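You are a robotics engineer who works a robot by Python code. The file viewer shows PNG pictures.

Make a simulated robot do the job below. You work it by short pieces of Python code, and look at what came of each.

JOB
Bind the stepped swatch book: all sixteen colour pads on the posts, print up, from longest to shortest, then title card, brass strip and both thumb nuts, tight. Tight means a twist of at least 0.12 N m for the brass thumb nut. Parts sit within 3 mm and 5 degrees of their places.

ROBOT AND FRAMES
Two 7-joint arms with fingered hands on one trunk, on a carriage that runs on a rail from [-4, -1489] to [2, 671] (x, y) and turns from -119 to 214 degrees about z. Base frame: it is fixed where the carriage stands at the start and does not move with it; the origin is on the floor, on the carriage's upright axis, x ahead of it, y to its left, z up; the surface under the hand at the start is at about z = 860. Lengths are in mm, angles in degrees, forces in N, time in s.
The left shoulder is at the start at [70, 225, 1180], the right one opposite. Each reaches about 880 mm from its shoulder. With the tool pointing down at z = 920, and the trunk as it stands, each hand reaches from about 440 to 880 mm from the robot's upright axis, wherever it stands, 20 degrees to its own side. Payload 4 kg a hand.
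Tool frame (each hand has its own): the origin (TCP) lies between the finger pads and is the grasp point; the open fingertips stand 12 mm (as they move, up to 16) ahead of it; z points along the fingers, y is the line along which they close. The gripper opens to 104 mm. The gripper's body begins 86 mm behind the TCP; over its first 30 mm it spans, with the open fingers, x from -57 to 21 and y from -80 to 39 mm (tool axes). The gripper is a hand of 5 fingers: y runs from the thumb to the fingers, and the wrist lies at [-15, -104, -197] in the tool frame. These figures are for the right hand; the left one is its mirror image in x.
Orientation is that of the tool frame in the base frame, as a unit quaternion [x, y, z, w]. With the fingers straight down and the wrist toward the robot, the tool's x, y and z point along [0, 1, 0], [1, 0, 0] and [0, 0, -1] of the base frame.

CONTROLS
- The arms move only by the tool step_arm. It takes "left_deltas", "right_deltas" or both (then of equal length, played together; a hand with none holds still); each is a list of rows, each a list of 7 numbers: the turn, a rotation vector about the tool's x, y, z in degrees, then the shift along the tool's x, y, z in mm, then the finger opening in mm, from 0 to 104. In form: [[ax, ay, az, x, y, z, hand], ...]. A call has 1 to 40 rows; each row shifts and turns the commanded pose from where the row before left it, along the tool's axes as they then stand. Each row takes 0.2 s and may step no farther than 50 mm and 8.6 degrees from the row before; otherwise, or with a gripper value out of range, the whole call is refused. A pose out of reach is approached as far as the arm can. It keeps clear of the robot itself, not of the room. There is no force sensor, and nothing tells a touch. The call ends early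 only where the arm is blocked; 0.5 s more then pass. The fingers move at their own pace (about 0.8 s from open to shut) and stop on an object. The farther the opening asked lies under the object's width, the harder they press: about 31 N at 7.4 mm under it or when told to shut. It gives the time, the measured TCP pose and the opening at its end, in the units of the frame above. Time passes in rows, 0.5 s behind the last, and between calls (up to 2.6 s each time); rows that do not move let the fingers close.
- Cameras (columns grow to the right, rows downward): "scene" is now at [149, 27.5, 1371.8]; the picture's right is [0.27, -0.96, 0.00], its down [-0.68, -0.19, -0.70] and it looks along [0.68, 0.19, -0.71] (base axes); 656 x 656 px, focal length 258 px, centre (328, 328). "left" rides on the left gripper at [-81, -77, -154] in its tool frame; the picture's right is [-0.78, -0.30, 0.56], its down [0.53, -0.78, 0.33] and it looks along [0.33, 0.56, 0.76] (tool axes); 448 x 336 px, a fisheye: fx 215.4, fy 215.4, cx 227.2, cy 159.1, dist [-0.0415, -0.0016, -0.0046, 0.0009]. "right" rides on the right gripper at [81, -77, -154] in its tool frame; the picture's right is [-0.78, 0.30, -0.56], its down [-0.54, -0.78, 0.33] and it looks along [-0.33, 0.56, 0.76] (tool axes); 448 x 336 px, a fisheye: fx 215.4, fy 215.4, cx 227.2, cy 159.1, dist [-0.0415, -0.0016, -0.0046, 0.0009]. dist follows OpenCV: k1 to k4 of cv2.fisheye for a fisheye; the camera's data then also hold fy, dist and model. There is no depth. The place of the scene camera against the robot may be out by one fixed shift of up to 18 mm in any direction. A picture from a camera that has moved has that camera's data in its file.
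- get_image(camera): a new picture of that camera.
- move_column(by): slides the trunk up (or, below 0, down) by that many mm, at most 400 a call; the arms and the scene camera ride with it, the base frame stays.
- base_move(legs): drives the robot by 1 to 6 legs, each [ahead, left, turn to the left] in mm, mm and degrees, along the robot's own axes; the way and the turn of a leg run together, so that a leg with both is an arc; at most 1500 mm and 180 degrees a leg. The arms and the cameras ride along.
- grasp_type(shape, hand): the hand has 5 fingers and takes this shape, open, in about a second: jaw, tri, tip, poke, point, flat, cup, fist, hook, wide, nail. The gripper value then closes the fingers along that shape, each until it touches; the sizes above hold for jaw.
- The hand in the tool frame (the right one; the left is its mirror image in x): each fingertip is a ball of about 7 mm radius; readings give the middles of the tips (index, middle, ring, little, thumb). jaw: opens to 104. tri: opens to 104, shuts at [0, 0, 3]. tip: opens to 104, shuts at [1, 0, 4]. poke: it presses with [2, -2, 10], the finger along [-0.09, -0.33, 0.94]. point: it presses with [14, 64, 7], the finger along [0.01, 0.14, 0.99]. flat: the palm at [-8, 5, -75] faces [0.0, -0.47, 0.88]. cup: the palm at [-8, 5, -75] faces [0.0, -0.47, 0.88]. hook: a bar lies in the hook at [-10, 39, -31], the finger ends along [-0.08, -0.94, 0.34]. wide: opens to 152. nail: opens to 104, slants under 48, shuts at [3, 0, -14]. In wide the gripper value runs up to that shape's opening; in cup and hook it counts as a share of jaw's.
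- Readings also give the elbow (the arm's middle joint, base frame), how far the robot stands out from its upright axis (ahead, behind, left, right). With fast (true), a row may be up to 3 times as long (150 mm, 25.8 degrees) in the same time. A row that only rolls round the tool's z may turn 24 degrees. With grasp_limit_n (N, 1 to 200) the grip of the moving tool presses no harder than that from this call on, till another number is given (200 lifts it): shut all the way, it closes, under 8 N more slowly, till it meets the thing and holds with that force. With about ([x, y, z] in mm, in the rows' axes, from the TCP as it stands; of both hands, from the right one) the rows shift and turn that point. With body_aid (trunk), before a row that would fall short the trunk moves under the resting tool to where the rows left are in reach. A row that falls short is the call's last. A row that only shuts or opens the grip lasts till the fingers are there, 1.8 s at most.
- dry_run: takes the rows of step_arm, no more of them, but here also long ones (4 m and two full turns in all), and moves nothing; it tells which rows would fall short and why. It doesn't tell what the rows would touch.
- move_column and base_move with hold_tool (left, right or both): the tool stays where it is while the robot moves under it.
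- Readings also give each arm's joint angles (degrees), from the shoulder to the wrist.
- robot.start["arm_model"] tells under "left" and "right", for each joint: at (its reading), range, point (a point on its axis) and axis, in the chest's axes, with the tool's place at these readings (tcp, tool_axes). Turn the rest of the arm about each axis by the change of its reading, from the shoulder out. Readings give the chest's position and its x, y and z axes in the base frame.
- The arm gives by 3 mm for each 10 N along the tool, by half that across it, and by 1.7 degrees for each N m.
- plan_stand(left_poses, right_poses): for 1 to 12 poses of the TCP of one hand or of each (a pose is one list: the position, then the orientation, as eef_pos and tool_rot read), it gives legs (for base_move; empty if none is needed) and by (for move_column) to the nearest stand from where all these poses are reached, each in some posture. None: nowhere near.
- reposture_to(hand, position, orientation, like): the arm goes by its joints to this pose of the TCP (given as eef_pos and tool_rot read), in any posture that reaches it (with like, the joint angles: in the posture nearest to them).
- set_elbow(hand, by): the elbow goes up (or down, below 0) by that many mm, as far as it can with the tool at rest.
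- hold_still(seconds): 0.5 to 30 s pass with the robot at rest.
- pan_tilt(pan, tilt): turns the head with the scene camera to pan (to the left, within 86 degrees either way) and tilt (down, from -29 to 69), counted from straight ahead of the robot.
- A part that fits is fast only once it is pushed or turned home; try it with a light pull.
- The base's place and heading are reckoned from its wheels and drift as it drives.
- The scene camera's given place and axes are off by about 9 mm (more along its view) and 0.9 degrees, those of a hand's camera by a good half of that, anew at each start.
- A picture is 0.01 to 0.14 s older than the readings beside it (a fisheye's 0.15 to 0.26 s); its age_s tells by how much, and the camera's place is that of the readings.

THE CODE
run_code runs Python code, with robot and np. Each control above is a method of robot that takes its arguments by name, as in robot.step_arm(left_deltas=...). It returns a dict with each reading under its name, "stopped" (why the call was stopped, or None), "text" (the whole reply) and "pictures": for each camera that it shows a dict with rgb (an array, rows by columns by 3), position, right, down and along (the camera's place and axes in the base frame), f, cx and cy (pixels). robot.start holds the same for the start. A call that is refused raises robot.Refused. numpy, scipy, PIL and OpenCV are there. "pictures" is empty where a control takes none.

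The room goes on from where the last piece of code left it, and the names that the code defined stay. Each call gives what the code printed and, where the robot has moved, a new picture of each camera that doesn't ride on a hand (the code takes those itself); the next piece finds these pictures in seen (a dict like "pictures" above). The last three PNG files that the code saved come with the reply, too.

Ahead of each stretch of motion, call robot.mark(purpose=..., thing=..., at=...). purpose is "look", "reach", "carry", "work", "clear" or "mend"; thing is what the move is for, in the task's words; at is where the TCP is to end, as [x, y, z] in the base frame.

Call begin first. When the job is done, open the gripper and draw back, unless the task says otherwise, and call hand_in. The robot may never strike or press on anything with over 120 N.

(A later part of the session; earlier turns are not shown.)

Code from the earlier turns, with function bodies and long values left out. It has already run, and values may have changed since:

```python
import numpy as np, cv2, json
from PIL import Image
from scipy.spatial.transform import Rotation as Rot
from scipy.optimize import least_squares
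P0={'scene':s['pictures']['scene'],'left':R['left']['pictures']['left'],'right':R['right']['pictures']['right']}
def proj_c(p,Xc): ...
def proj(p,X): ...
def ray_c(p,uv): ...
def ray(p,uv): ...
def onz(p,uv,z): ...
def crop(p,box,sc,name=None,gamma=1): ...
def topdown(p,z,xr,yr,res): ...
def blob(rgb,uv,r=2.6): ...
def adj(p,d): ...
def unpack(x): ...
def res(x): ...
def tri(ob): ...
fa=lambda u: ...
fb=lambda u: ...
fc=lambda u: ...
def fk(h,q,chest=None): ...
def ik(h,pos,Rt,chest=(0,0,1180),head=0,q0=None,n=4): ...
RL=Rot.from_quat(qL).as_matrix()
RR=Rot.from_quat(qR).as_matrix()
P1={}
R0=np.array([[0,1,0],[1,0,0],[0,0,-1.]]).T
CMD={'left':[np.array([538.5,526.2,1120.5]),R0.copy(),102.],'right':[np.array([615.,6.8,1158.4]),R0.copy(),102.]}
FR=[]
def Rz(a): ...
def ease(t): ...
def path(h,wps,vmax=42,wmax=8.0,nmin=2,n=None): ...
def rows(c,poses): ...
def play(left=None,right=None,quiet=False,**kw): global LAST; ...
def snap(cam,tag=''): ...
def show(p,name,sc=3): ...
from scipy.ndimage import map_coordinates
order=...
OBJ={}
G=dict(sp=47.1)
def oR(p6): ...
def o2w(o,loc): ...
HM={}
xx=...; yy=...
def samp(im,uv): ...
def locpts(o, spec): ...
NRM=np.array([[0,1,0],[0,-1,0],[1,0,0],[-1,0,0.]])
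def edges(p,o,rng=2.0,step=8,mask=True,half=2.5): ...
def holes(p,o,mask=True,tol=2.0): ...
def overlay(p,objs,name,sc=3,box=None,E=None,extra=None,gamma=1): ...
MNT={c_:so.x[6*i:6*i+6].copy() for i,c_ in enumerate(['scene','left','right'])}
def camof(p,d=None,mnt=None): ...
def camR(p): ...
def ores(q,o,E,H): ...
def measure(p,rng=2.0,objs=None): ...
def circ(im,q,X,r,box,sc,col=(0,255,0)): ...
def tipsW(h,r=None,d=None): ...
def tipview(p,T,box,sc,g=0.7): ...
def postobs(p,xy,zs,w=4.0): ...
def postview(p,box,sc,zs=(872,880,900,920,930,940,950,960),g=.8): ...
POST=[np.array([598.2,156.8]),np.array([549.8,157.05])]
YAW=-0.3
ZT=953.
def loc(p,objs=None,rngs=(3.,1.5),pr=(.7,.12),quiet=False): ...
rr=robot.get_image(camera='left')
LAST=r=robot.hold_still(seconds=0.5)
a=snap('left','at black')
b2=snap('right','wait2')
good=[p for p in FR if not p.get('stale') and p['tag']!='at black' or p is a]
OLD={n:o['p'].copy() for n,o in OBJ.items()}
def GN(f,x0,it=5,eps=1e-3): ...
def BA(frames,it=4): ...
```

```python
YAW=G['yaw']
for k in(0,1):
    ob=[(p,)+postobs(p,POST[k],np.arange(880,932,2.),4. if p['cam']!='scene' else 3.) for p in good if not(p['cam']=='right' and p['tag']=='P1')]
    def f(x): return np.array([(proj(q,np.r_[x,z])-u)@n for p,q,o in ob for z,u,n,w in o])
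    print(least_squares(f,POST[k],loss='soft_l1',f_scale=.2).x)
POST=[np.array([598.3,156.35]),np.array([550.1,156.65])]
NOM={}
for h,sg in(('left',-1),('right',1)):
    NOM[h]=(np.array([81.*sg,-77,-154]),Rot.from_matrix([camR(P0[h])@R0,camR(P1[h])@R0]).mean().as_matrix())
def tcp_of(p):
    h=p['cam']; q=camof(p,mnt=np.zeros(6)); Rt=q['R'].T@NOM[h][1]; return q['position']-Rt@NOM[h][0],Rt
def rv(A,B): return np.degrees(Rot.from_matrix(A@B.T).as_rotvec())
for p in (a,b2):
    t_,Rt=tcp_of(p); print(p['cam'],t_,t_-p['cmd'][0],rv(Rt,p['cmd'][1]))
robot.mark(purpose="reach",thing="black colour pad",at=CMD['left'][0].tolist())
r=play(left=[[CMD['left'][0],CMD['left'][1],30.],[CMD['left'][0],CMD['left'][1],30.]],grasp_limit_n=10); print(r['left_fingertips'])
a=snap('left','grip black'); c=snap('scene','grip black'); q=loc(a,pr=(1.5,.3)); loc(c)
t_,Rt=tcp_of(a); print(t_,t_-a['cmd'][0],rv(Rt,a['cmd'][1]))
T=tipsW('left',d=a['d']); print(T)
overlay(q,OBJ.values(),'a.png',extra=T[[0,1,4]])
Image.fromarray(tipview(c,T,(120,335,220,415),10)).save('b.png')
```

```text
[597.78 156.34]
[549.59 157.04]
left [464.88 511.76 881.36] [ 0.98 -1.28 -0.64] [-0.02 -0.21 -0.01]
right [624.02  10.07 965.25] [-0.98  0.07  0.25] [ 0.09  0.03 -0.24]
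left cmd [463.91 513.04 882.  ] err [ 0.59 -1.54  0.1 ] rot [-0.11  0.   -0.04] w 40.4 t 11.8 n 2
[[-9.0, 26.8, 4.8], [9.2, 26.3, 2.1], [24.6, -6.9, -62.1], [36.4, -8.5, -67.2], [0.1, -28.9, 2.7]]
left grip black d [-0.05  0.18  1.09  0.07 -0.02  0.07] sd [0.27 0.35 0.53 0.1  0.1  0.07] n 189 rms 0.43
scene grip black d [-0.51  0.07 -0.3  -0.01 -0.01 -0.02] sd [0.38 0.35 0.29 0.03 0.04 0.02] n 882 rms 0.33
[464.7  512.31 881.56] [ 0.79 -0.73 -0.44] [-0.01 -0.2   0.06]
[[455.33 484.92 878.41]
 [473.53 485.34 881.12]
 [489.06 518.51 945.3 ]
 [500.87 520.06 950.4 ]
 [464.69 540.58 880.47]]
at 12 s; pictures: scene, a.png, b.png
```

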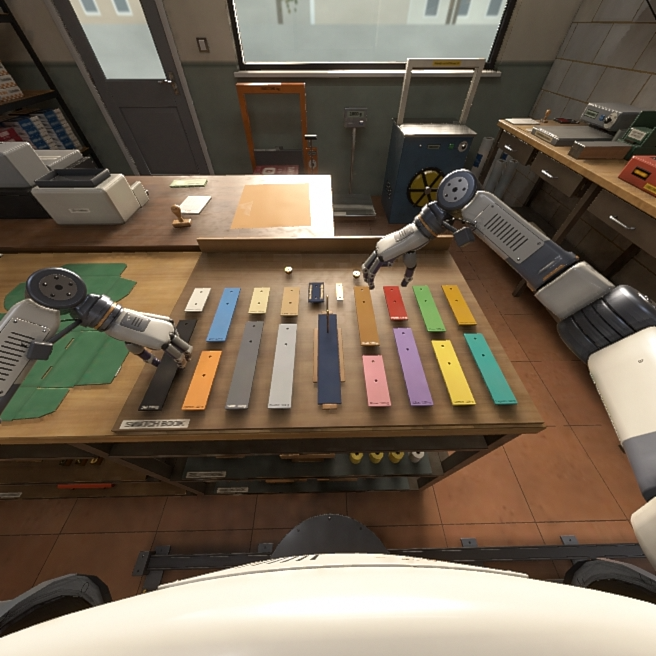

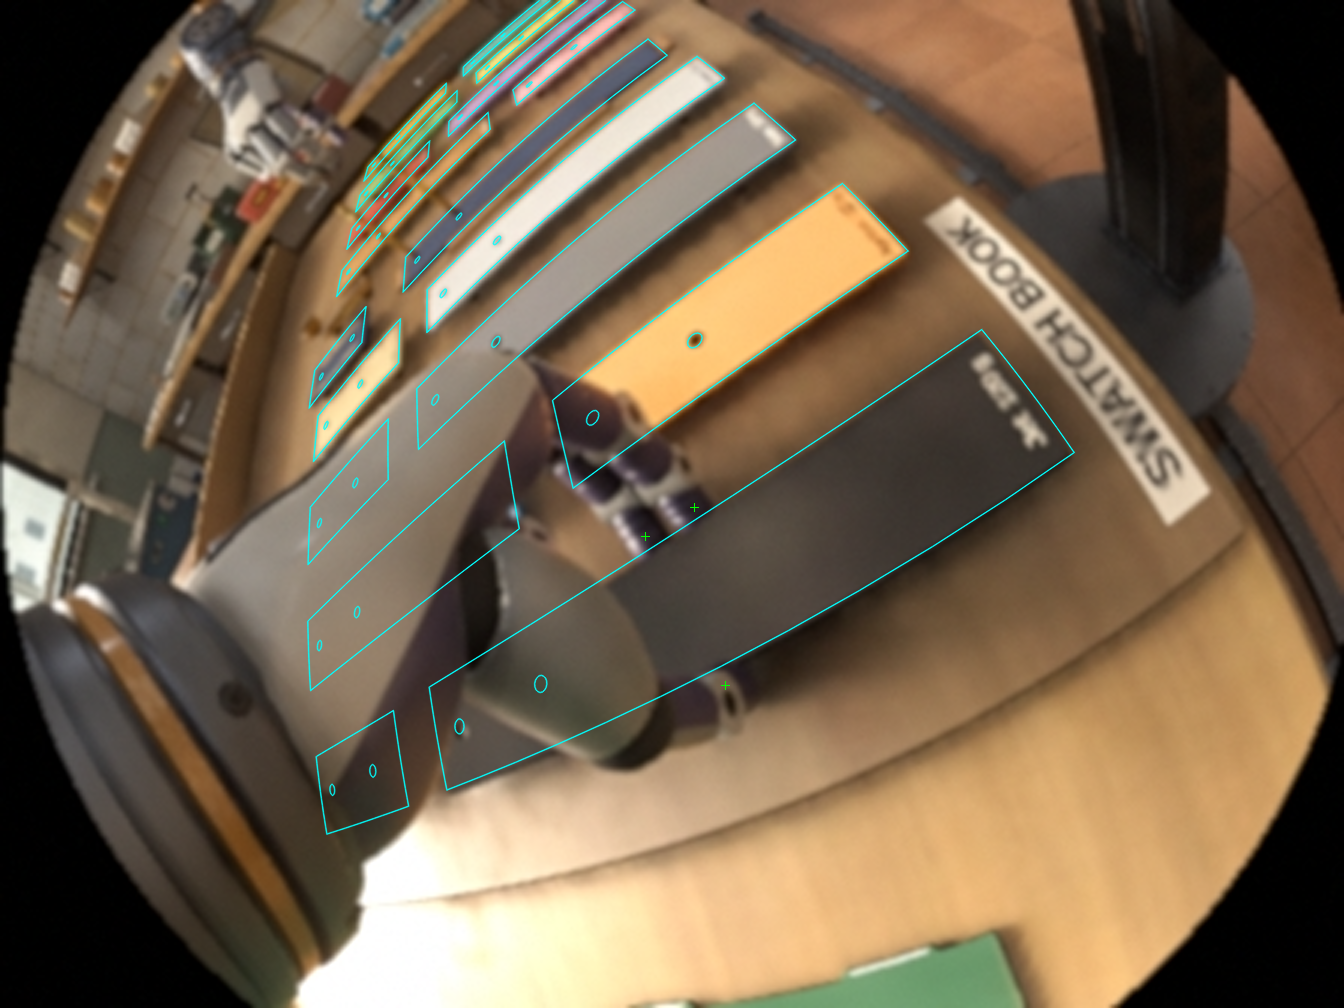

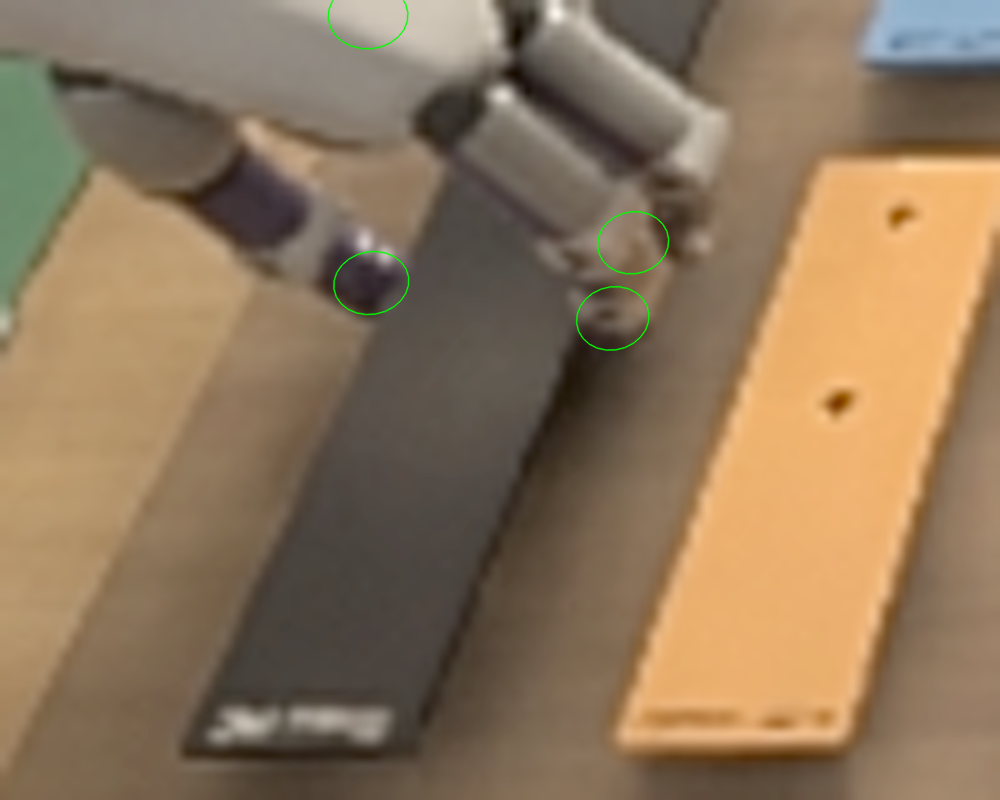

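```python
import copy
def caps(h):
    """rough capsules of a hand, base frame"""
    sg=1 if h=='right' else -1; w=LAST[h+'_width']/2+7
    C=[((0,-w,3),(0,-w-12,-25),11),((0,-w-12,-25),(0,-42,-80),19),((9,w,3),(9,w+14,-28),11),((-9,w,3),(-9,w+14,-28),11),((9,w+14,-28),(5,25,-75),12),((-9,w+14,-28),(-11,25,-75),12),
       ((5,15,-85),(0,-60,-150),24),((-20,15,-85),(-20,-60,-150),26),((-42,10,-85),(-30,-60,-150),22),((-27,30,-55),(-25,-7,-55),14),((-42,25,-62),(-37,-8,-62),14),((-15,-60,-150),(-15,-104,-197),45),((81,-77,-154),(60,-110,-200),28)]
    p,Rm,_=CMD[h]; return [(Rm@(np.array(a_)*[sg,1,1])+p,Rm@(np.array(b_)*[sg,1,1])+p,r_) for a_,b_,r_ in C]
def occl(p,X,name):
    c0=p['position']; D=X-c0; ts=np.linspace(0.05,0.995,70); bad=np.zeros(len(X),bool)
    S=c0+D[:,None]*ts[None,:,None]
    for h,cs in p.get('caps',{}).items():
        if h==p['cam']: continue
        for a_,b_,r_ in cs:
            ab=b_-a_; t=np.clip(((S-a_)@ab)/(ab@ab),0,1); bad|=(np.linalg.norm(S-a_-t[...,None]*ab,axis=-1)<r_+2).any(1)
    for n,o in p.get('block',{}).items():
        if n==name: continue
        Rm=oR(o['p']); cl=(c0-o['p'][:3])@Rm; Dl=D@Rm; t=-cl[2]/Dl[:,2]; Y=cl+Dl*t[:,None]; m=6
        bad|=(t>0)&(t<1)&(Y[:,0]<o['e']+m)&(Y[:,0]>o['e']-o['L']-m)&(np.abs(Y[:,1])<o['W']/2+m)
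    return bad
_snap0=snap
def snap(cam,tag=''):
    p=_snap0(cam,tag); p['caps']={h:caps(h) for h in CMD}; p['d']=np.zeros(6); p['E']={}; p['H']={}; p['block']={}
    if cam=='scene' and 'SD' in G: p['d']=G['SD'].copy()
    return p
WHITEPRINT=('red','black','grey','tan')
def meas1(q,o,n,rng,step=8,htol=2.0):
    E=edges(q,o,rng,step=step,half=2.5 if q['cam']!='scene' else 2.0)
    if E is not None:
        E=E[~occl(q,o2w(o,locpts(o,E[:,:3])),n)]
        if n in WHITEPRINT and q['cam']=='scene': E=E[E[:,0]!=3]
        if len(E)==0: E=None
    H=holes(q,o,tol=htol) if n!='cover' else None
    if H is not None:
        H=H[~occl(q,o2w(o,np.c_[-H[:,0]*G['sp'],0*H[:,:2]]),n)]
        if len(H)==0: H=None
    return E,H
def measure(p,rng=2.0,objs=None):
    q=camof(p); q['imf']=p.setdefault('imf',p['rgb'].astype(np.float32)); p['E']={}; p['H']={}
    for n in (objs or OBJ):
        E,H=meas1(q,OBJ[n],n,rng)
        if E is not None:
            if n in WHITEPRINT: E=E[E[:,0]!=3]
            if len(E): p['E'][n]=E
        if H is not None and n!='title': p['H'][n]=H
def fitpad(o,n,frames,sig=(3,3,1,1.5,1,1.5),rngs=(5,2.5,1.5),quiet=False,piv=-110,useH=True):
    """6-dof fit of a held pad; the prior pivots at local x=piv"""
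    o=copy.deepcopy(o); c0=o2w(o,[piv,0,0]); a0=o['p'][3:].copy(); x=np.zeros(6); qs=[]
    for p in frames:
        q=camof(p); q['imf']=p.setdefault('imf',p['rgb'].astype(np.float32)); qs.append(q)
    def setp(x): o['p']=np.r_[np.zeros(3),a0+x[3:]]; o['p'][:3]=c0+x[:3]-oR(o['p'])@[piv,0,0]
    for rng in rngs:
        M=[meas1(q,o,n,rng if q['cam']!='scene' else min(rng,3),step=5,htol=max(rng,2)) for q in qs]
        if not useH: M=[(E,None) for E,H in M]
        def f(x):
            setp(x); return np.concatenate([ores(q,o,E,H) for q,(E,H) in zip(qs,M)]),x/np.array(sig)
        x,sd,r=GN(f,x,8); setp(x)
    if not quiet:
        print(n,'pose',o['p'],'dx',x,'sd',sd)
        for q,(E,H) in zip(qs,M):
            r=ores(q,o,E,None); rh=ores(q,o,None,H)*.25
            print('   ',q['cam'],'E',[int((E[:,0]==k).sum()) for k in range(4)] if E is not None else 0,'mad',np.round(np.median(np.abs(r)),2) if len(r) else '-','H',None if H is None else H[:,0],rh)
    o['M']=M; return o
def inhand(o,t_,Rt): return Rt.T@(o['p'][:3]-t_),Rt.T@oR(o['p'])
def fromhand(o,ih,t_,Rt):
    o=copy.deepcopy(o); o['p']=np.r_[t_+Rt@ih[0],Rot.from_matrix(Rt@ih[1]).as_euler('ZYX',degrees=True)]; return o
HELD=OBJ.pop('black'); q=loc(a,pr=(1.,.2)); loc(c)
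HELD=fitpad(HELD,'black',[a,c],sig=(3,3,.5,2,.5,1))
IH=inhand(HELD,*tcp_of(a)); print(IH[0],Rot.from_matrix(IH[1]@RL.T).as_euler('ZYX',degrees=True))
def goal(ih,ztop,off=np.zeros(3)):
    Rp=Rz(YAW); Rt=Rp@ih[1].T; mid=(POST[0]+POST[1])/2
    far=np.r_[mid,ztop]+Rp@[G['sp']/2,0,0]; return far-Rt@ih[0]-off,Rt
tg,Rg=goal(IH,ZT+3+6,np.array([.8,-.7,-.4])); print(tg,rv(Rg,CMD['left'][1]))
```

```text
left grip black d [0.07 0.58 1.12 0.02 0.01 0.03] sd [0.27 0.49 0.54 0.09 0.1  0.07] n 165 rms 0.36
scene grip black d [-0.4  -0.13  0.02  0.02  0.01 -0.03] sd [0.38 0.35 0.3  0.03 0.04 0.02] n 843 rms 0.28
black pose [579.94 513.85 879.14   0.25   0.36   1.84] dx [ 0.42  1.23 -0.19  0.6   0.36  1.84] sd [1.06 0.14 0.22 0.12 0.17 0.51]
    left E [25, 16, 0, 0] mad 0.64 H None []
    scene E [37, 22, 2, 0] mad 0.67 H [0.] [0.19 0.74]
[115.1   -1.72   2.78] [-0.54 -0.52  1.9 ]
[482.43 157.18 964.16] [-1.9  -0.52 -0.58]
at 12 s; pictures: none, as the robot has not moved
```

```python
HELD['t']=5.5; HELD['p'][2]=880; HELD['p'][4:]=0
HELD=fitpad(HELD,'black',[a,c],sig=(1,3,.4,2,.3,.7))
IH=inhand(HELD,*tcp_of(a))
def goal(h,ih,ztop,off=np.zeros(3),pitch=True):
    Rb=RL if h=='left' else RR
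    e=Rot.from_matrix(Rb@ih[1]).as_euler('ZYX',degrees=True)
    Rt=Rz(YAW)@Rot.from_euler('y',-e[1] if pitch else 0,degrees=True).as_matrix()@Rz(-e[0])@Rb
    mid=np.r_[(POST[0]+POST[1])/2,ztop]
    return mid-Rt@(ih[0]+ih[1]@[-G['sp']/2,0,0])-off,Rt
tg,Rg=goal('left',IH,ZT+3+6,np.array([.8,-.7,-.4]),pitch=False); print(tg,rv(Rg,CMD['left'][1]))
robot.mark(purpose="carry",thing="black colour pad",at=tg.tolist())
p0,Rc,w=CMD['left']
pl=path('left',[(p0+[0,0,14],Rc,w),(p0+[3,-45,50],Rc,w),(tg+[-3,90,10],Rg,w),(tg,Rg,w)],vmax=40)
print(np.array([k[0] for k in pl]))
r=play(left=pl+[pl[-1]]*2); print(r['left_fingertips'])
def look(h,n,tag,sig=(3,3,3,1.5,2,2),rngs=(6,3,1.5),piv=None):
    global HELD,VW
    oh='right' if h=='left' else 'left'
    VW=[snap(h,tag),snap(oh,tag),snap('scene',tag)]
    o=fromhand(HELD,IH,*tcp_of(VW[0]))
    for p in VW: p['block']={n:o}; loc(p,pr=(1.,.2))
    t_,Rt=tcp_of(VW[0]); print('tcp',t_,'off',t_-CMD[h][0],rv(Rt,CMD[h][1]))
    o=fromhand(HELD,IH,t_,Rt); print('pred',o['p'])
    if piv is None: piv=((t_-o['p'][:3])@oR(o['p']))[0]
    HELD=fitpad(o,n,VW,sig=sig,rngs=rngs,piv=piv)
    hs=o2w(HELD,[[0,0,0],[-G['sp'],0,0]]); print('holes',hs,'err',hs[:,:2]-np.array(POST))
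    return hs
def views(name='a.png',sc=5):
    ims=[]
    for p,M in zip(VW,HELD['M']):
        q=camof(p); u=proj(q,o2w(HELD,locpts(HELD,np.array([[0,0,0],[1,0,0],[0,1,0],[1,1,0.]])))); cu=(u.min(0)+u.max(0))/2
        H,W_=p['rgb'].shape[:2]; hw,s_=((110,3) if p['cam']!='scene' else (55,6))
        x0=int(np.clip(cu[0]-hw,0,W_-2*hw)); y0=int(np.clip(cu[1]-hw,0,H-2*hw))
        ims.append(overlay(q,[HELD],None,s_,(x0,y0,x0+2*hw,y0+2*hw),E=None if M[0] is None else M[0][:,3:5],gamma=.7))
    Image.fromarray(np.hstack(ims)).save(name)
hs=look('left','black','hover'); views(); crop(VW[1],(140,25,260,145),9,'b.png',.6);
```

```text
black pose [579.8  513.52 879.82   0.11   0.14   1.18] dx [-0.14 -0.06  0.08 -0.14  0.14  1.18] sd [0.75 0.15 0.19 0.11 0.15 0.51]
    left E [26, 16, 0, 0] mad 1.15 H None []
    scene E [37, 23, 2, 0] mad 0.52 H [0.] [0.19 0.6 ]
[482.58 157.17 964.37] [ 0.    0.   -0.45]
[[463.94 512.61 899.34]
 [464.98 497.33 917.03]
 [466.87 468.72 931.74]
 [468.69 440.08 941.84]
 [470.8  407.   951.65]
 [473.06 370.74 960.39]
 [475.3  332.93 967.35]
 [477.35 295.38 972.03]
 [479.05 259.86 974.2 ]
 [480.34 227.69 973.82]
 [481.34 199.15 971.22]
 [482.08 175.28 967.69]
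 [482.58 157.17 964.37]]
left cmd [482.58 157.17 964.37] err [0.12 0.23 0.53] rot [ 0.11 -0.   -0.17] w 37.2 t 15.0 n 15
[[-7.9, 25.7, 3.8], [7.8, 26.5, 5.0], [24.5, -3.7, -66.0], [36.9, -5.8, -71.6], [0.1, -30.7, 2.3]]
left hover d [ 0.19  0.01  1.34  0.19 -0.01 -0.03] sd [0.22 0.14 0.18 0.05 0.09 0.03] n 324 rms 0.35
right hover d [-0.73 -0.23 -1.76 -0.11 -0.13 -0.07] sd [0.16 0.1  0.18 0.04 0.06 0.03] n 387 rms 0.38
scene hover d [-0.54 -0.31 -0.01  0.04 -0.02 -0.04] sd [0.52 0.48 0.36 0.04 0.05 0.03] n 619 rms 0.34
tcp [481.96 156.6  964.82] off [-0.63 -0.57  0.45] [ 0.26 -0.06 -0.15]
pred [596.93 156.2  962.84  -0.5    0.24   1.5 ]
black pose [596.84 154.63 959.45  -1.75   1.77   3.81] dx [ 0.01  0.94 -0.34 -1.25  1.53  2.3 ] sd [0.29 0.14 0.27 0.11 0.22 0.65]
    left E [28, 2, 0, 0] mad 0.44 H None []
    right E [9, 27, 6, 0] mad 0.56 H [0. 1.] [ 0.05 -0.63  0.08 -1.29]
    scene E [20, 21, 0, 0] mad 0.64 H None []
holes [[596.84 154.63 959.45]
 [548.57 156.11 960.93]] err [[-1.46 -1.72]
 [-1.53 -0.54]]
at 15 s; pictures: scene, a.png, b.png
```

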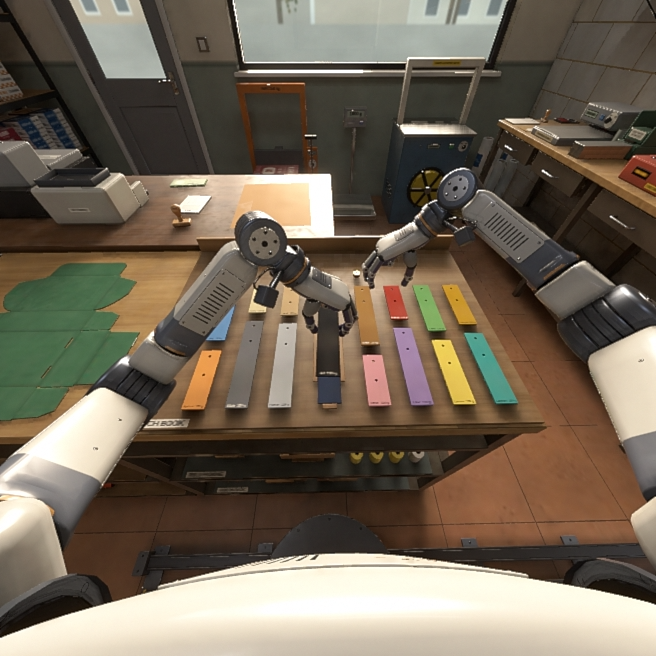

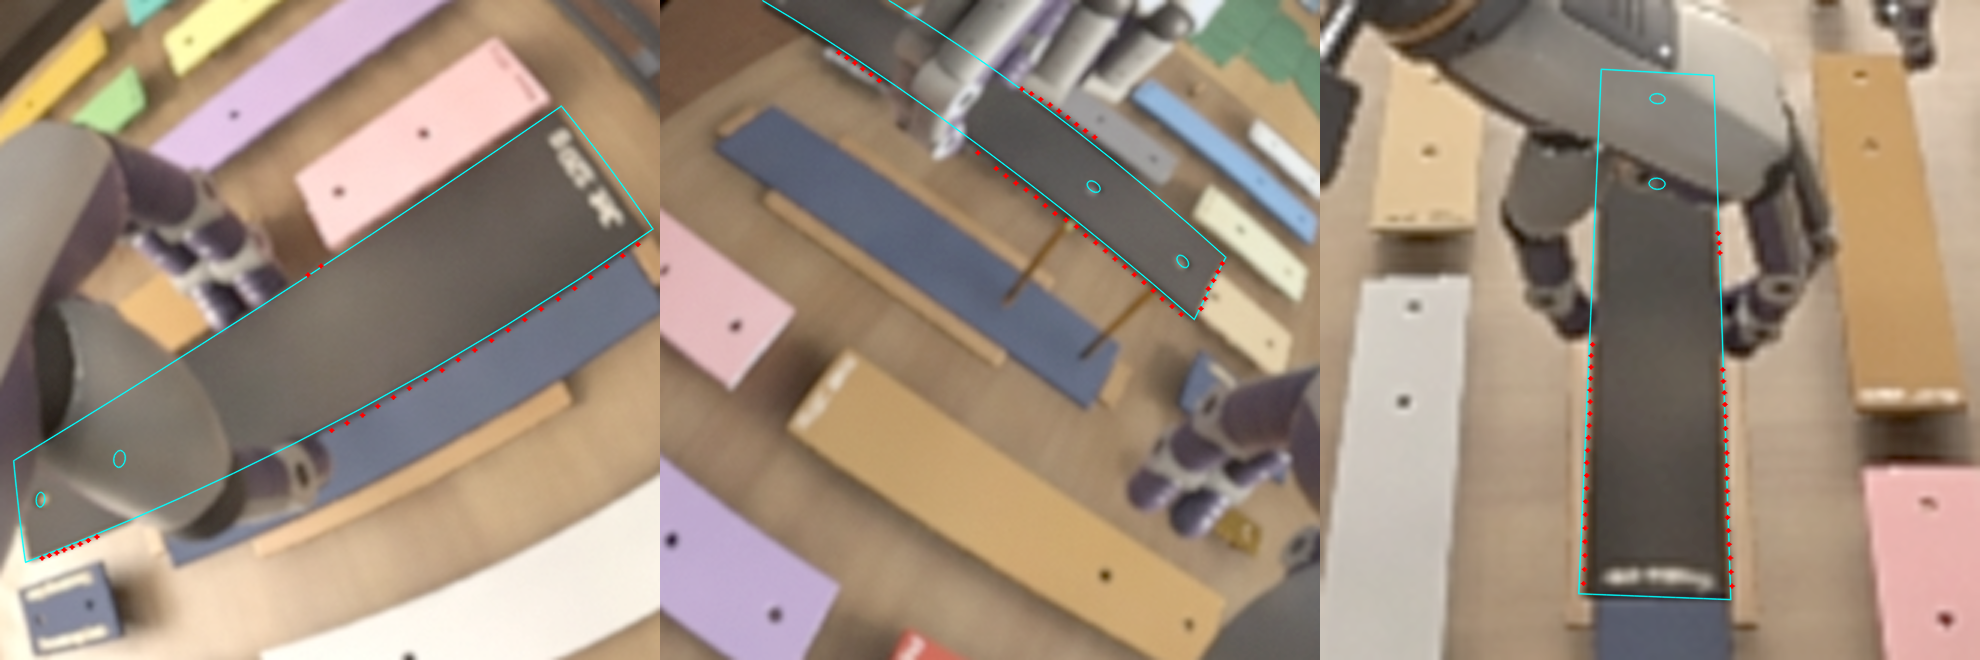

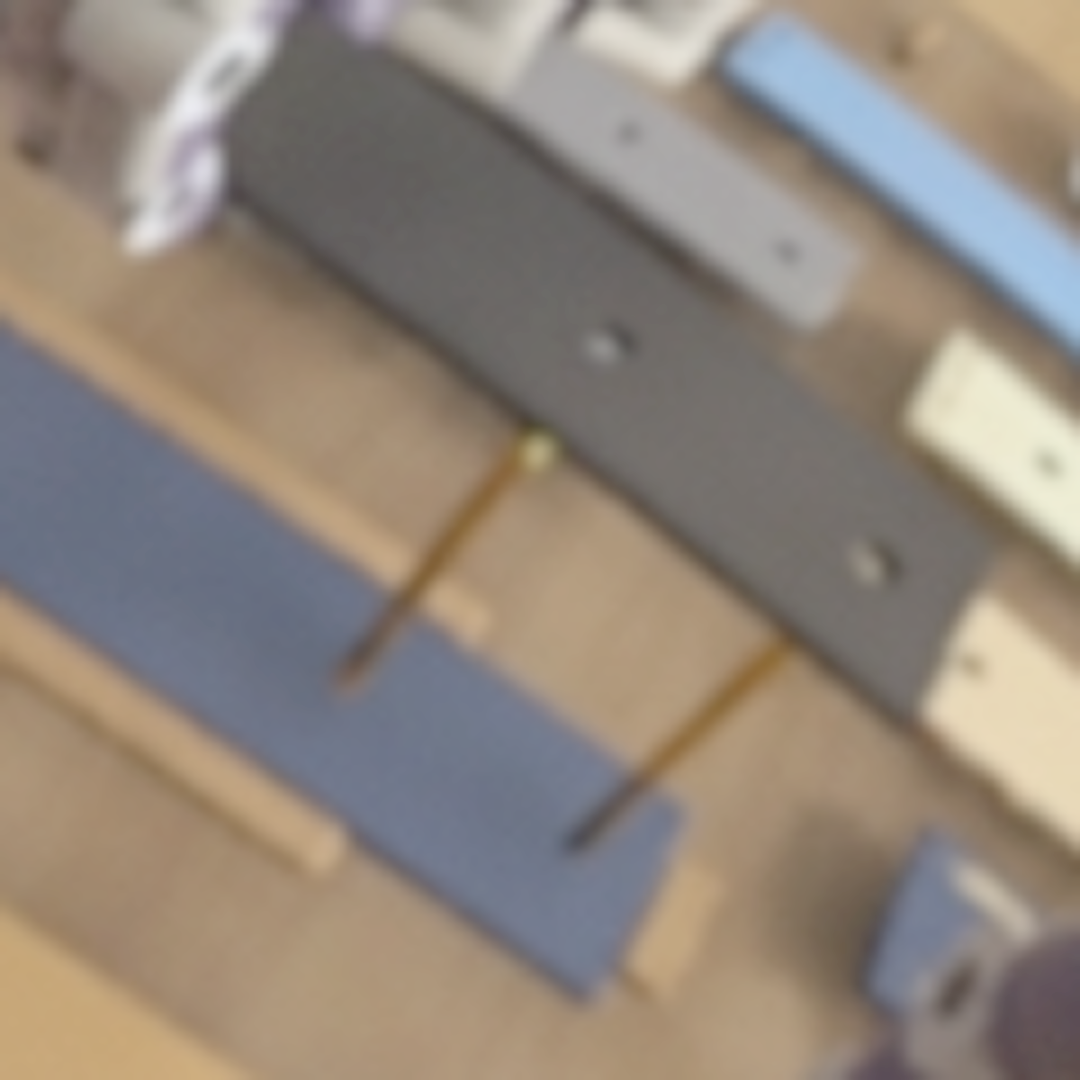

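```python
def edges(p,o,rng=2.0,step=8,mask=True,half=2.5):
    im=p.setdefault('imf',p['rgb'].astype(np.float32)); H,Wd=im.shape[:2]
    sp_=[(sd,s_,0) for sd in(0,1) for s_ in np.linspace(4/o['L'],1-4/o['L'],int(o['L']/step))]+[(sd,s_,0) for sd in(2,3) for s_ in np.linspace(.12,.88,7)]
    spec=np.array(sp_,float); Rm=oR(o['p']); X=o2w(o,locpts(o,spec)); N=NRM[spec[:,0].astype(int)]@Rm.T
    face=((p['position']-X)*N).sum(1)>0; spec[:,2]=face*0.5; X=o2w(o,locpts(o,spec))
    T=np.cross(N,Rm[:,2]); u=proj(p,X); t=proj(p,X+T)-u; t/=np.linalg.norm(t,axis=1)[:,None]
    n=np.stack([t[:,1],-t[:,0]],1); dn=((proj(p,X+N)-u)*n).sum(1); n*=np.sign(dn)[:,None]
    ok=(u[:,0]>6)&(u[:,0]<Wd-7)&(u[:,1]>6)&(u[:,1]<H-7)&(np.abs(dn)*o['W']>9)&((X-p['position'])@p['along']>20)
    if mask and p['cam'] in HM: ok&=HM[p['cam']][np.clip(u[:,1],0,H-1).astype(int),np.clip(u[:,0],0,Wd-1).astype(int)]==0
    if ok.sum()<3: return None
    spec,u,n,t=spec[ok],u[ok],n[ok],t[ok]
    ss=np.arange(-rng-half,rng+half+.01,.25)
    pr=sum(samp(im,u[:,None]+n[:,None]*ss[None,:,None]+t[:,None]*k) for k in(-1,0,1))/3
    col=np.median(pr[:,0:3].mean(1),0); out=[]; hh=int(half/.25)
    for i in range(len(u)):
        g=np.linalg.norm(pr[i,4:]-pr[i,:-4],axis=1); g=np.r_[0,0,g,0,0]
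        j=hh+np.argmax(g[hh:len(ss)-hh]); ci,co=pr[i,j-hh],pr[i,j+hh]; d=ci-co; dd=np.linalg.norm(d)
        k_=ci@col/(col@col)
        if dd<26 or np.linalg.norm(ci-k_*col)>20 or abs(k_-1)*np.linalg.norm(col)>70 or j==hh or j==len(ss)-hh-1: continue
        f=(pr[i,j-hh:j+hh+1]-co)@d/dd**2
        k=np.where((f[:-1]>=.5)&(f[1:]<.5))[0]
        if len(k)!=1: continue
        k=k[0]; so_=ss[j-hh+k]+.25*(f[k]-.5)/(f[k]-f[k+1])
        out.append(np.r_[spec[i],u[i]+n[i]*so_,n[i],np.sign(d.sum())])
    return np.array(out) if len(out)>2 else None
def look(h,n,tag,sig=(3,3,3,1.5,2,3),rngs=(5,2.5,1.5),piv=None,new=True,useH=False,fast=False):
    global HELD,VW,IH
    oh='right' if h=='left' else 'left'
    if new: VW=[snap(h,tag),snap(oh,tag),snap('scene',tag)]
    o=fromhand(HELD,IH,*tcp_of(VW[0]))
    for p in VW: p['block']={n:o}; loc(p,pr=(1.,.2),quiet=fast)
    t_,Rt=tcp_of(VW[0]); print('tcp',t_,'off',t_-CMD[h][0],rv(Rt,CMD[h][1]))
    o=fromhand(HELD,IH,t_,Rt); print('pred',o['p'])
    if piv is None: piv=((t_-o['p'][:3])@oR(o['p']))[0]
    HELD=fitpad(o,n,VW,sig=sig,rngs=rngs,piv=piv,useH=useH); IH=inhand(HELD,t_,Rt)
    hs=o2w(HELD,[[0,0,0],[-G['sp'],0,0]]); print('holes',hs.ravel(),'err',(hs[:,:2]-np.array(POST)).ravel())
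    return hs
hs=look('left','black','hover',new=False)
LAST=r=robot.hold_still(seconds=0.6); print(r['left_width'],r['left_fingertips'])
hs=look('left','black','hover'); views()
```

```text
left hover d [ 0.1   0.02  1.36  0.19 -0.04 -0.04] sd [0.2  0.14 0.16 0.05 0.08 0.03] n 341 rms 0.36
right hover d [-0.72 -0.22 -1.73 -0.12 -0.14 -0.08] sd [0.15 0.1  0.18 0.04 0.06 0.03] n 393 rms 0.38
scene hover d [-0.68 -0.42 -0.02  0.05 -0.03 -0.03] sd [0.48 0.47 0.35 0.04 0.05 0.03] n 675 rms 0.33
tcp [481.88 156.6  964.84] off [-0.71 -0.56  0.46] [ 0.26 -0.09 -0.15]
pred [596.85 156.19 962.92  -0.5    0.21   1.5 ]
black pose [595.86 155.32 961.94  -1.52   0.83   6.94] dx [-0.94  1.18  0.26 -1.02  0.62  5.44] sd [0.33 0.14 0.21 0.12 0.19 0.52]
    left E [27, 4, 0, 0] mad 1.06 H None []
    right E [19, 35, 6, 0] mad 1.53 H None []
    scene E [20, 21, 0, 0] mad 0.86 H None []
holes [595.86 155.32 961.94 547.57 156.61 962.64] err [-2.44 -1.03 -2.53 -0.04]
37.2 [[-7.9, 25.7, 3.8], [7.8, 26.5, 5.0], [24.5, -3.7, -66.0], [36.9, -5.8, -71.6], [0.1, -30.7, 2.3]]
left hover d [ 0.46  0.03  1.2   0.11 -0.07 -0.02] sd [0.19 0.14 0.16 0.05 0.08 0.03] n 366 rms 0.37
right hover d [-0.81  0.25 -1.47 -0.12 -0.16 -0.09] sd [0.15 0.1  0.18 0.04 0.06 0.03] n 394 rms 0.38
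scene hover d [-0.44 -0.08 -0.04  0.03 -0.01 -0.04] sd [0.48 0.47 0.35 0.04 0.05 0.03] n 677 rms 0.34
tcp [482.25 156.74 964.62] off [-0.34 -0.43  0.25] [ 0.15 -0.13 -0.13]
pred [596.24 155.5  961.8   -1.5    0.79   6.83]
black pose [595.49 156.17 963.82  -1.28  -0.03   4.76] dx [-0.77  0.22  0.39  0.22 -0.82 -2.07] sd [0.31 0.14 0.21 0.12 0.19 0.6 ]
    left E [27, 3, 0, 0] mad 0.33 H None []
    right E [21, 31, 6, 0] mad 1.0 H None []
    scene E [20, 21, 0, 0] mad 0.48 H None []
holes [595.49 156.17 963.82 547.18 157.24 963.79] err [-2.81 -0.18 -2.92  0.59]
at 16 s; pictures: scene, a.png
```

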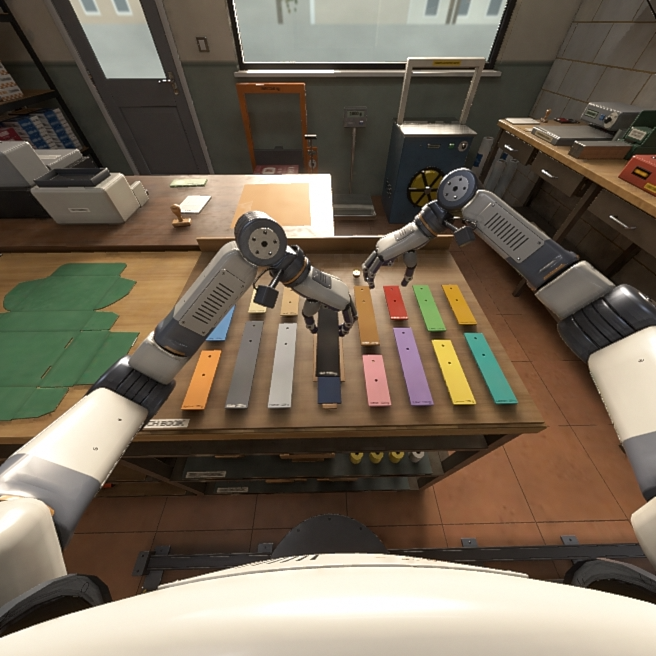

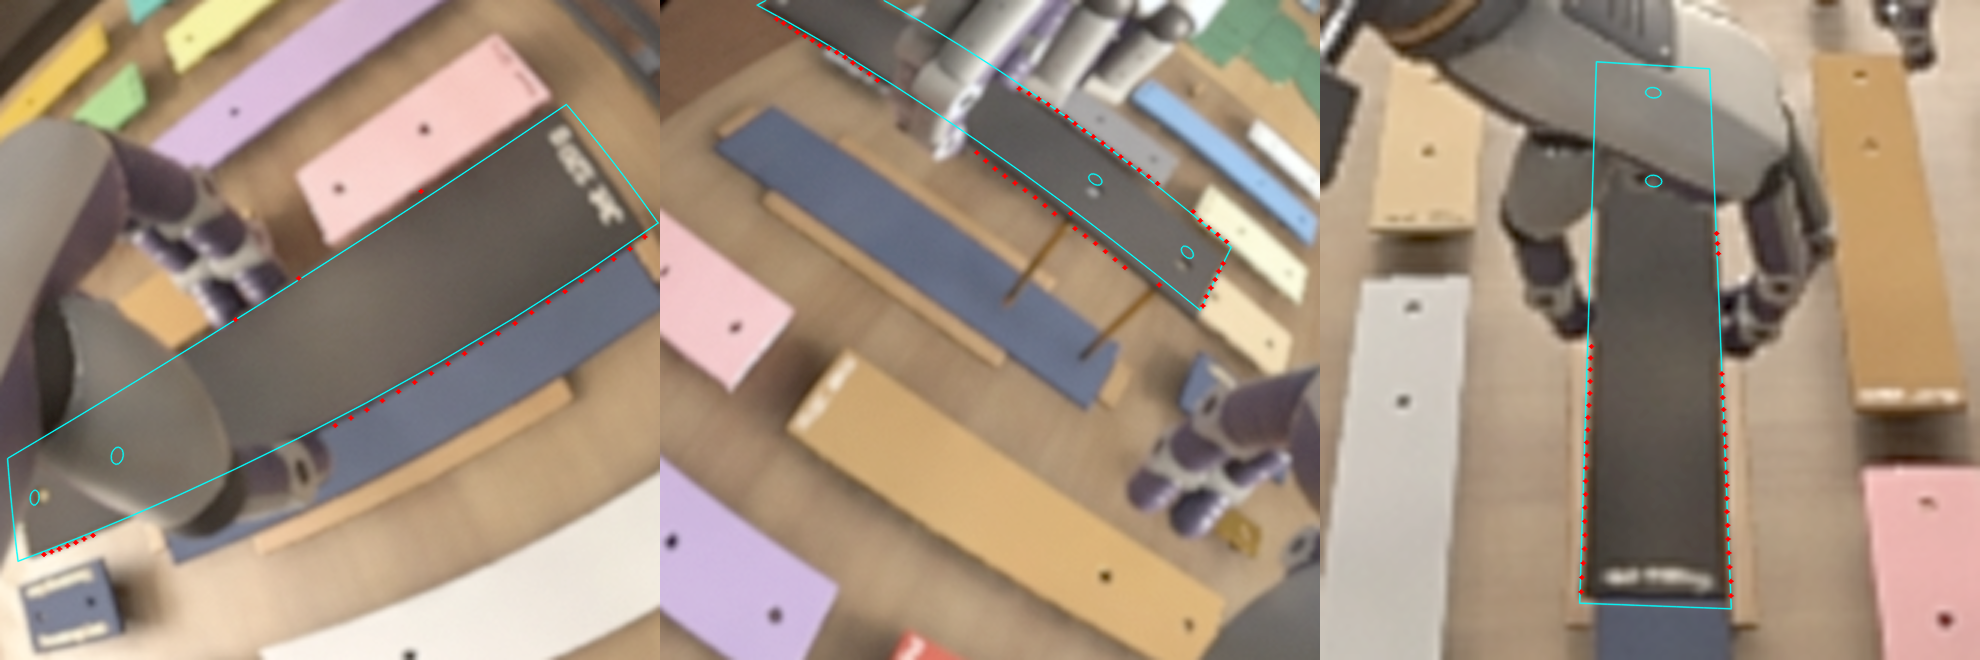

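```python
from scipy.ndimage import gaussian_filter
HR=3.0; TH=3.0
def holefit(q,o,i,rng=2.0,R_=None,T_=None,sg=None,ret=False):
    R_=R_ or HR; T_=T_ or TH; sg=sg or (1.0 if q['cam']!='scene' else 0.6)
    im=q['imf']; c=np.array([-i*G['sp'],0,0]); u0=proj(q,o2w(o,c))
    J=np.stack([proj(q,o2w(o,c+e))-u0 for e in np.eye(3)],1); Ji=np.linalg.inv(J[:,:2]); db=-J[:,2]*T_
    rad=np.linalg.norm(J[:,:2],2)*R_; m=int(np.ceil(rad+2.5+rng+3)); S=4
    g=np.arange(-m*S,m*S+1)/S; U=np.stack(np.meshgrid(g,g),-1)
    top=np.linalg.norm(U@Ji.T,axis=-1)<R_; bot=np.linalg.norm((U-db)@Ji.T,axis=-1)<R_
    A=gaussian_filter((top&bot)*1.,sg*S); B=gaussian_filter((top&~bot)*1.,sg*S)
    def cost(u,full=False):
        n=int(rad+2.5); x0,y0=np.round(uc).astype(int); ys,xs=np.mgrid[y0-n:y0+n+1,x0-n:x0+n+1]
        k=np.hypot(xs-uc[0],ys-uc[1])<rad+2.6; xs,ys=xs[k],ys[k]; P=im[ys,xs]
        co=[(ys-u[1]+m)*S,(xs-u[0]+m)*S]; a_=map_coordinates(A,co,order=1); b_=map_coordinates(B,co,order=1)
        M=np.c_[np.ones(len(a_)),a_,b_]; c0=np.median(P,0)
        M=np.vstack([M,[0,0,0.25]]); P2=np.vstack([P,-0.45*c0*0.25])
        x=np.linalg.lstsq(M,P2,rcond=None)[0]; e=((M@x-P2)**2).sum()
        return (e,((P-P.mean(0))**2).sum(),len(a_),x) if full else e
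    uc=u0.copy(); best=None
    for dx in np.arange(-rng,rng+.1,1.):
        for dy in np.arange(-rng,rng+.1,1.):
            uc=u0+[dx,dy]; e,t,n_,x=cost(uc,True)
            if best is None or e/t<best[0]: best=(e/t,uc.copy())
    uc=best[1]
    from scipy.optimize import minimize
    for it in range(2):
        o_=minimize(cost,uc,method='Nelder-Mead',options=dict(initial_simplex=uc+np.array([[0,0],[.4,0],[0,.4]]),xatol=.02,fatol=1)); uc=o_.x if np.linalg.norm(o_.x-uc)<1.5 else uc
    e,t,n_,x=cost(uc,True)
    return uc,1-e/t,np.sqrt(e/n_/3),x
q=camof(b2); q['imf']=b2['imf']
for R_,T_,sg in[(2.75,3,1),(3,3,1),(3.25,3,1),(3.5,3,1),(3,3,.8),(3.25,3,.8),(3,3,.6),(3.25,3,.6),(2.75,3,.6),(3,2,.8),(3,4,.8)]:
    rs=[holefit(q,OBJ[n],i,1,R_,T_,sg)+(proj(q,o2w(OBJ[n],[-i*G['sp'],0,0])),) for n,i in[('purple',0),('purple',1),('pink',0),('tan',1),('red',1),('green',1),('green',0),('yellow',0)]]
    print(R_,T_,sg,np.round(np.mean([r_[2] for r_ in rs]),2),np.mean([r_[0]-r_[4] for r_ in rs],0),np.std([r_[0]-r_[4] for r_ in rs],0),(rs[1][3][0]+rs[1][3][1]).round(),(rs[1][3][0]+rs[1][3][2]).round())
```

```text
2.75 3 1 3.6 [0.08 0.09] [0.2  0.21] [19.  8. 27.] [146. 124. 152.]
3 3 1 3.61 [0.07 0.06] [0.26 0.24] [32. 20. 41.] [192. 166. 202.]
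3.25 3 1 4.67 [0.23 0.13] [0.42 0.39] [45. 32. 54.] [229. 199. 242.]
3.5 3 1 5.84 [0.25 0.11] [0.47 0.45] [57. 43. 66.] [257. 225. 273.]
3 3 0.8 3.84 [0.06 0.08] [0.23 0.21] [46. 33. 55.] [171. 147. 181.]
3.25 3 0.8 4.66 [0.07 0.05] [0.29 0.26] [56. 42. 66.] [209. 182. 222.]
3 3 0.6 5.34 [0.06 0.1 ] [0.21 0.22] [58. 43. 68.] [154. 132. 164.]
3.25 3 0.6 5.86 [0.09 0.08] [0.26 0.25] [67. 51. 77.] [181. 156. 193.]
2.75 3 0.6 5.94 [0.07 0.12] [0.19 0.21] [49. 36. 59.] [118.  99. 126.]
3 2 0.8 4.05 [0.05 0.1 ] [0.2 0.2] [50. 36. 59.] [190. 165. 199.]
3 4 0.8 3.74 [0.06 0.08] [0.24 0.24] [42. 29. 51.] [154. 131. 164.]
at 16 s; pictures: none, as the robot has not moved
```

```python
HR=2.8
def holes2(q,o,n,rng):
    out=[]; H,Wd=q['rgb'].shape[:2]
    if q['cam']=='scene': return None
    for i in(0,1):
        X=o2w(o,[-i*G['sp'],0,0]); u=proj(q,X)
        if not(14<u[0]<Wd-15 and 14<u[1]<H-15): continue
        if HM[q['cam']][int(u[1]),int(u[0])] or occl(q,X[None],n)[0]: continue
        u1,sc,rms,x=holefit(q,o,i,rng)
        if sc>0.7: out.append(np.r_[i,u1])
    return np.array(out) if out else None
def fitpad(o,n,frames,sig=(3,3,1,1.5,1,1.5),rngs=(5,2.5,1.5),quiet=False,piv=-110,useH=True):
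    o=copy.deepcopy(o); c0=o2w(o,[piv,0,0]); a0=o['p'][3:].copy(); x=np.zeros(6); qs=[]
    for p in frames:
        q=camof(p); q['imf']=p.setdefault('imf',p['rgb'].astype(np.float32)); qs.append(q)
    def setp(x): o['p']=np.r_[np.zeros(3),a0+x[3:]]; o['p'][:3]=c0+x[:3]-oR(o['p'])@[piv,0,0]
    Hs_=[holes2(q,o,n,rngs[0]) if useH else None for q in qs]
    for k,rng in enumerate(rngs):
        M=[(meas1(q,o,n,rng if q['cam']!='scene' else min(rng,3),step=6)[0],H) for q,H in zip(qs,Hs_)]
        def f(x):
            setp(x); rh=[ores(q,o,None,H)*(1.0) for q,(E,H) in zip(qs,M)]
            return np.concatenate([ores(q,o,E,None)*.8 for q,(E,H) in zip(qs,M)]),np.concatenate([x/np.array(sig)]+rh)
        x,sd,r=GN(f,x,8); setp(x)
    if not quiet:
        print(n,'pose',o['p'],'dx',x,'sd',sd)
        for q,(E,H) in zip(qs,M):
            rh=ores(q,o,None,H)*.25; tx=''
            if E is not None:
                r=((proj(q,o2w(o,locpts(o,E[:,:3])))-E[:,3:5])*E[:,5:7]).sum(1)
                tx=' '.join('s%d:%d/%.2f'%(k,(E[:,0]==k).sum(),np.median(r[E[:,0]==k])) for k in range(4) if (E[:,0]==k).any())
            print('   ',q['cam'],tx,'H',None if H is None else H[:,0],rh)
    o['M']=M; return o
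HELD['p']=np.array([597.2,154.8,959.8,-1.7,1.7,3.]); IH=inhand(HELD,*tcp_of(VW[0]))
hs=look('left','black','hover',new=False,useH=True,rngs=(2,1.5,1.5),fast=True); views()
```

```text
tcp [482.24 156.76 964.6 ] off [-0.35 -0.41  0.23] [ 0.14 -0.14 -0.13]
pred [597.19 154.81 959.8   -1.7    1.69   2.99]
black pose [598.07 154.81 959.15  -1.59   1.32   1.94] dx [ 0.85 -0.23 -1.4   0.11 -0.37 -1.05] sd [0.17 0.17 0.28 0.14 0.2  0.86]
    left s0:24/-0.09 s1:3/-0.44 s3:7/0.36 H None []
    right s0:4/-2.13 s1:29/-0.14 s2:7/0.62 H [0. 1.] [-0.02  0.18 -0.15  0.07]
    scene s0:16/0.25 s1:16/0.21 H None []
holes [598.07 154.81 959.15 549.79 156.15 960.26] err [-0.23 -1.54 -0.31 -0.5 ]
at 16 s; pictures: a.png
```

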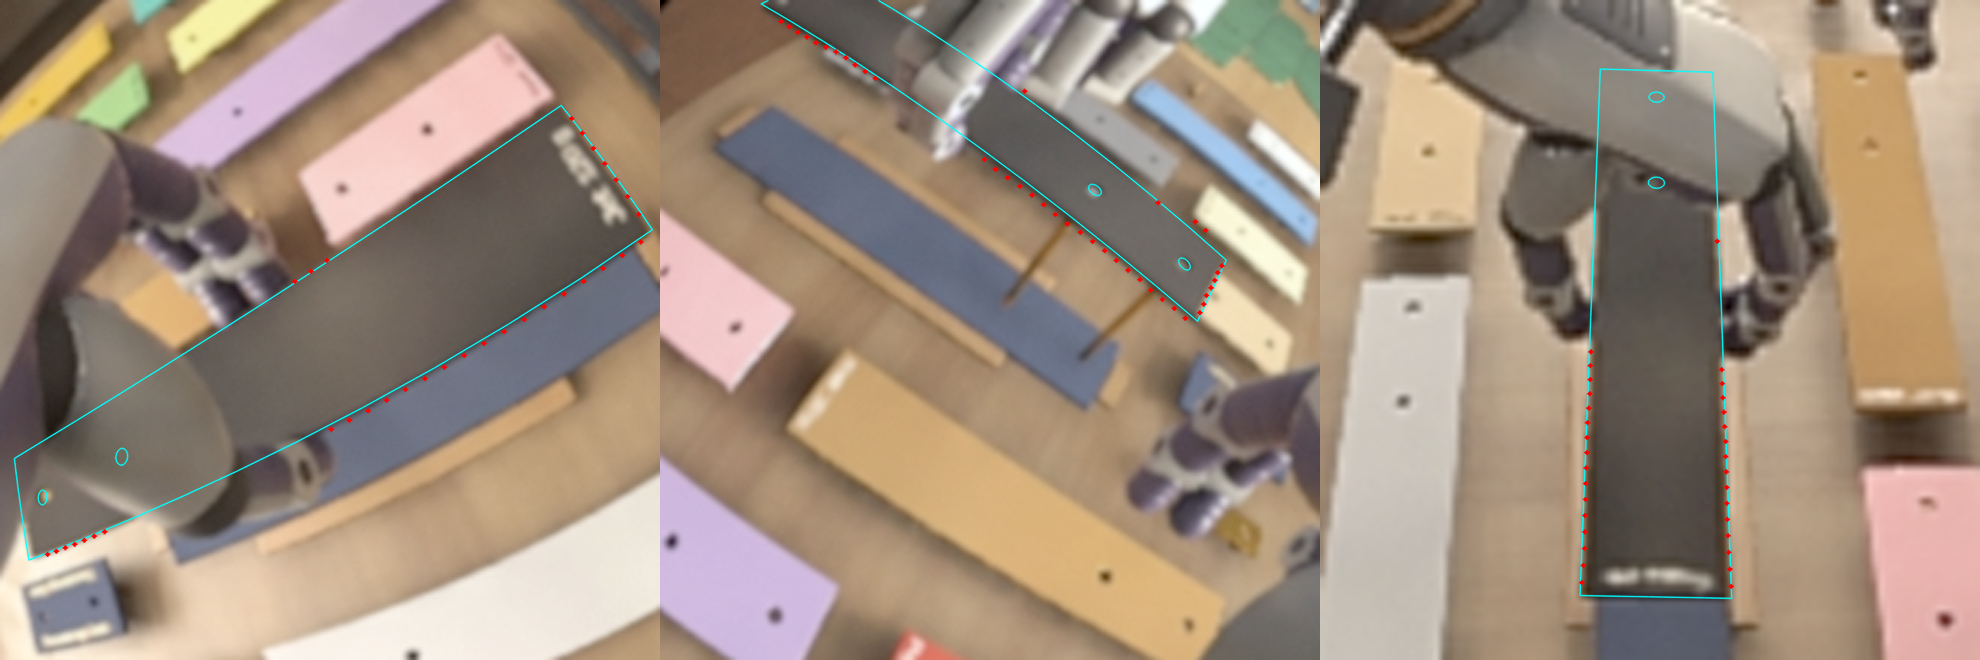

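```python
pl_=np.array([(0,590),(150,560),(230,520),(440,345),(540,345),(640,385),(690,440),(722,505),(650,555),(610,585),(665,665),(745,655),(772,690),(765,730),(660,790),(590,775),(470,705),(440,745),(420,810),(370,880),(370,940),(290,1008),(0,1008)])/3
HM0=dict(HM)
for c_ in('left','right'):
    P_=pl_.copy()
    if c_=='right': P_[:,0]=454.4-P_[:,0]; P_[:,1]+=3
    m=np.zeros((336,448),np.uint8); cv2.fillPoly(m,[np.round(P_).astype(np.int32)],1)
    HM[c_]=cv2.dilate(m,np.ones((5,5),np.uint8))|(np.hypot(xx-227.2,yy-159.1)>216).astype(np.uint8)
q=camof(VW[0]); q['imf']=VW[0]['imf']; print(holefit(q,HELD,0,1)[:3],proj(q,HELD['p'][:3]))
def align(h,ztop,pitch=True):
    """command that puts the held pad's holes over the posts with its top at ztop"""
    p0,Rc,w=CMD[h]; e=HELD['p'][3:]
    dR=Rz(YAW)@Rot.from_euler('y',-e[1] if pitch else 0,degrees=True).as_matrix()@Rz(-e[0])
    t_,Rt=tcp_of(VW[0]); mid=o2w(HELD,[-G['sp']/2,0,0]); want=np.r_[(POST[0]+POST[1])/2,ztop]
    return want-dR@(mid-t_)-(t_-p0),dR@Rc,w
k1=align('left',958.5); k2=align('left',947); print(k1[0]-CMD['left'][0],rv(k1[1],CMD['left'][1]))
robot.mark(purpose="carry",thing="black colour pad",at=k2[0].tolist())
pl=[list(k1),list(k1)]+[[k1[0]+(k2[0]-k1[0])*t,k1[1],k1[2]] for t in(.25,.5,.75,1,1,1)]
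r=play(left=pl); print(r['left_fingertips'])
hs=look('left','black','tips',useH=False,rngs=(3,1.5,1.5),fast=True); views(); crop(VW[1],(140,25,260,145),9,'b.png',.6);
```

```text
(array([154.86, 241.6 ]), np.float64(0.9264318251077523), np.float64(5.01675880807624)) [154.68 242.33]
[ 0.18 -0.96 -3.31] [-0.02 -1.32  1.24]
left cmd [482.76 156.2  949.56] err [-1.06 -1.1  -0.36] rot [ 0.25  0.17 -0.26] w 38.3 t 17.3 n 8
[[-8.8, 25.1, 3.7], [7.8, 26.5, 5.0], [24.5, -3.7, -66.0], [36.9, -5.8, -71.6], [0.1, -30.7, 2.3]]
tcp [481.5  155.99 949.35] off [-1.26 -0.21 -0.21] [ 0.17 -0.12 -0.1 ]
pred [597.45 156.62 946.53  -0.32   0.01   1.97]
black pose [597.19 156.32 944.73  -0.43   0.82  -0.14] dx [-0.25 -0.06 -0.17 -0.12  0.8  -2.11] sd [0.19 0.15 0.17 0.12 0.14 0.48]
    left s0:25/0.16 s1:15/-0.08 s2:2/0.17 s3:7/0.14 H None []
    right s0:25/0.03 s1:31/-0.03 s2:7/0.54 s3:3/0.36 H None []
    scene s0:16/-0.07 s1:17/0.28 H None []
holes [597.19 156.32 944.73 548.88 156.69 945.42] err [-1.11 -0.03 -1.22  0.04]
at 17 s; pictures: scene, a.png, b.png
```

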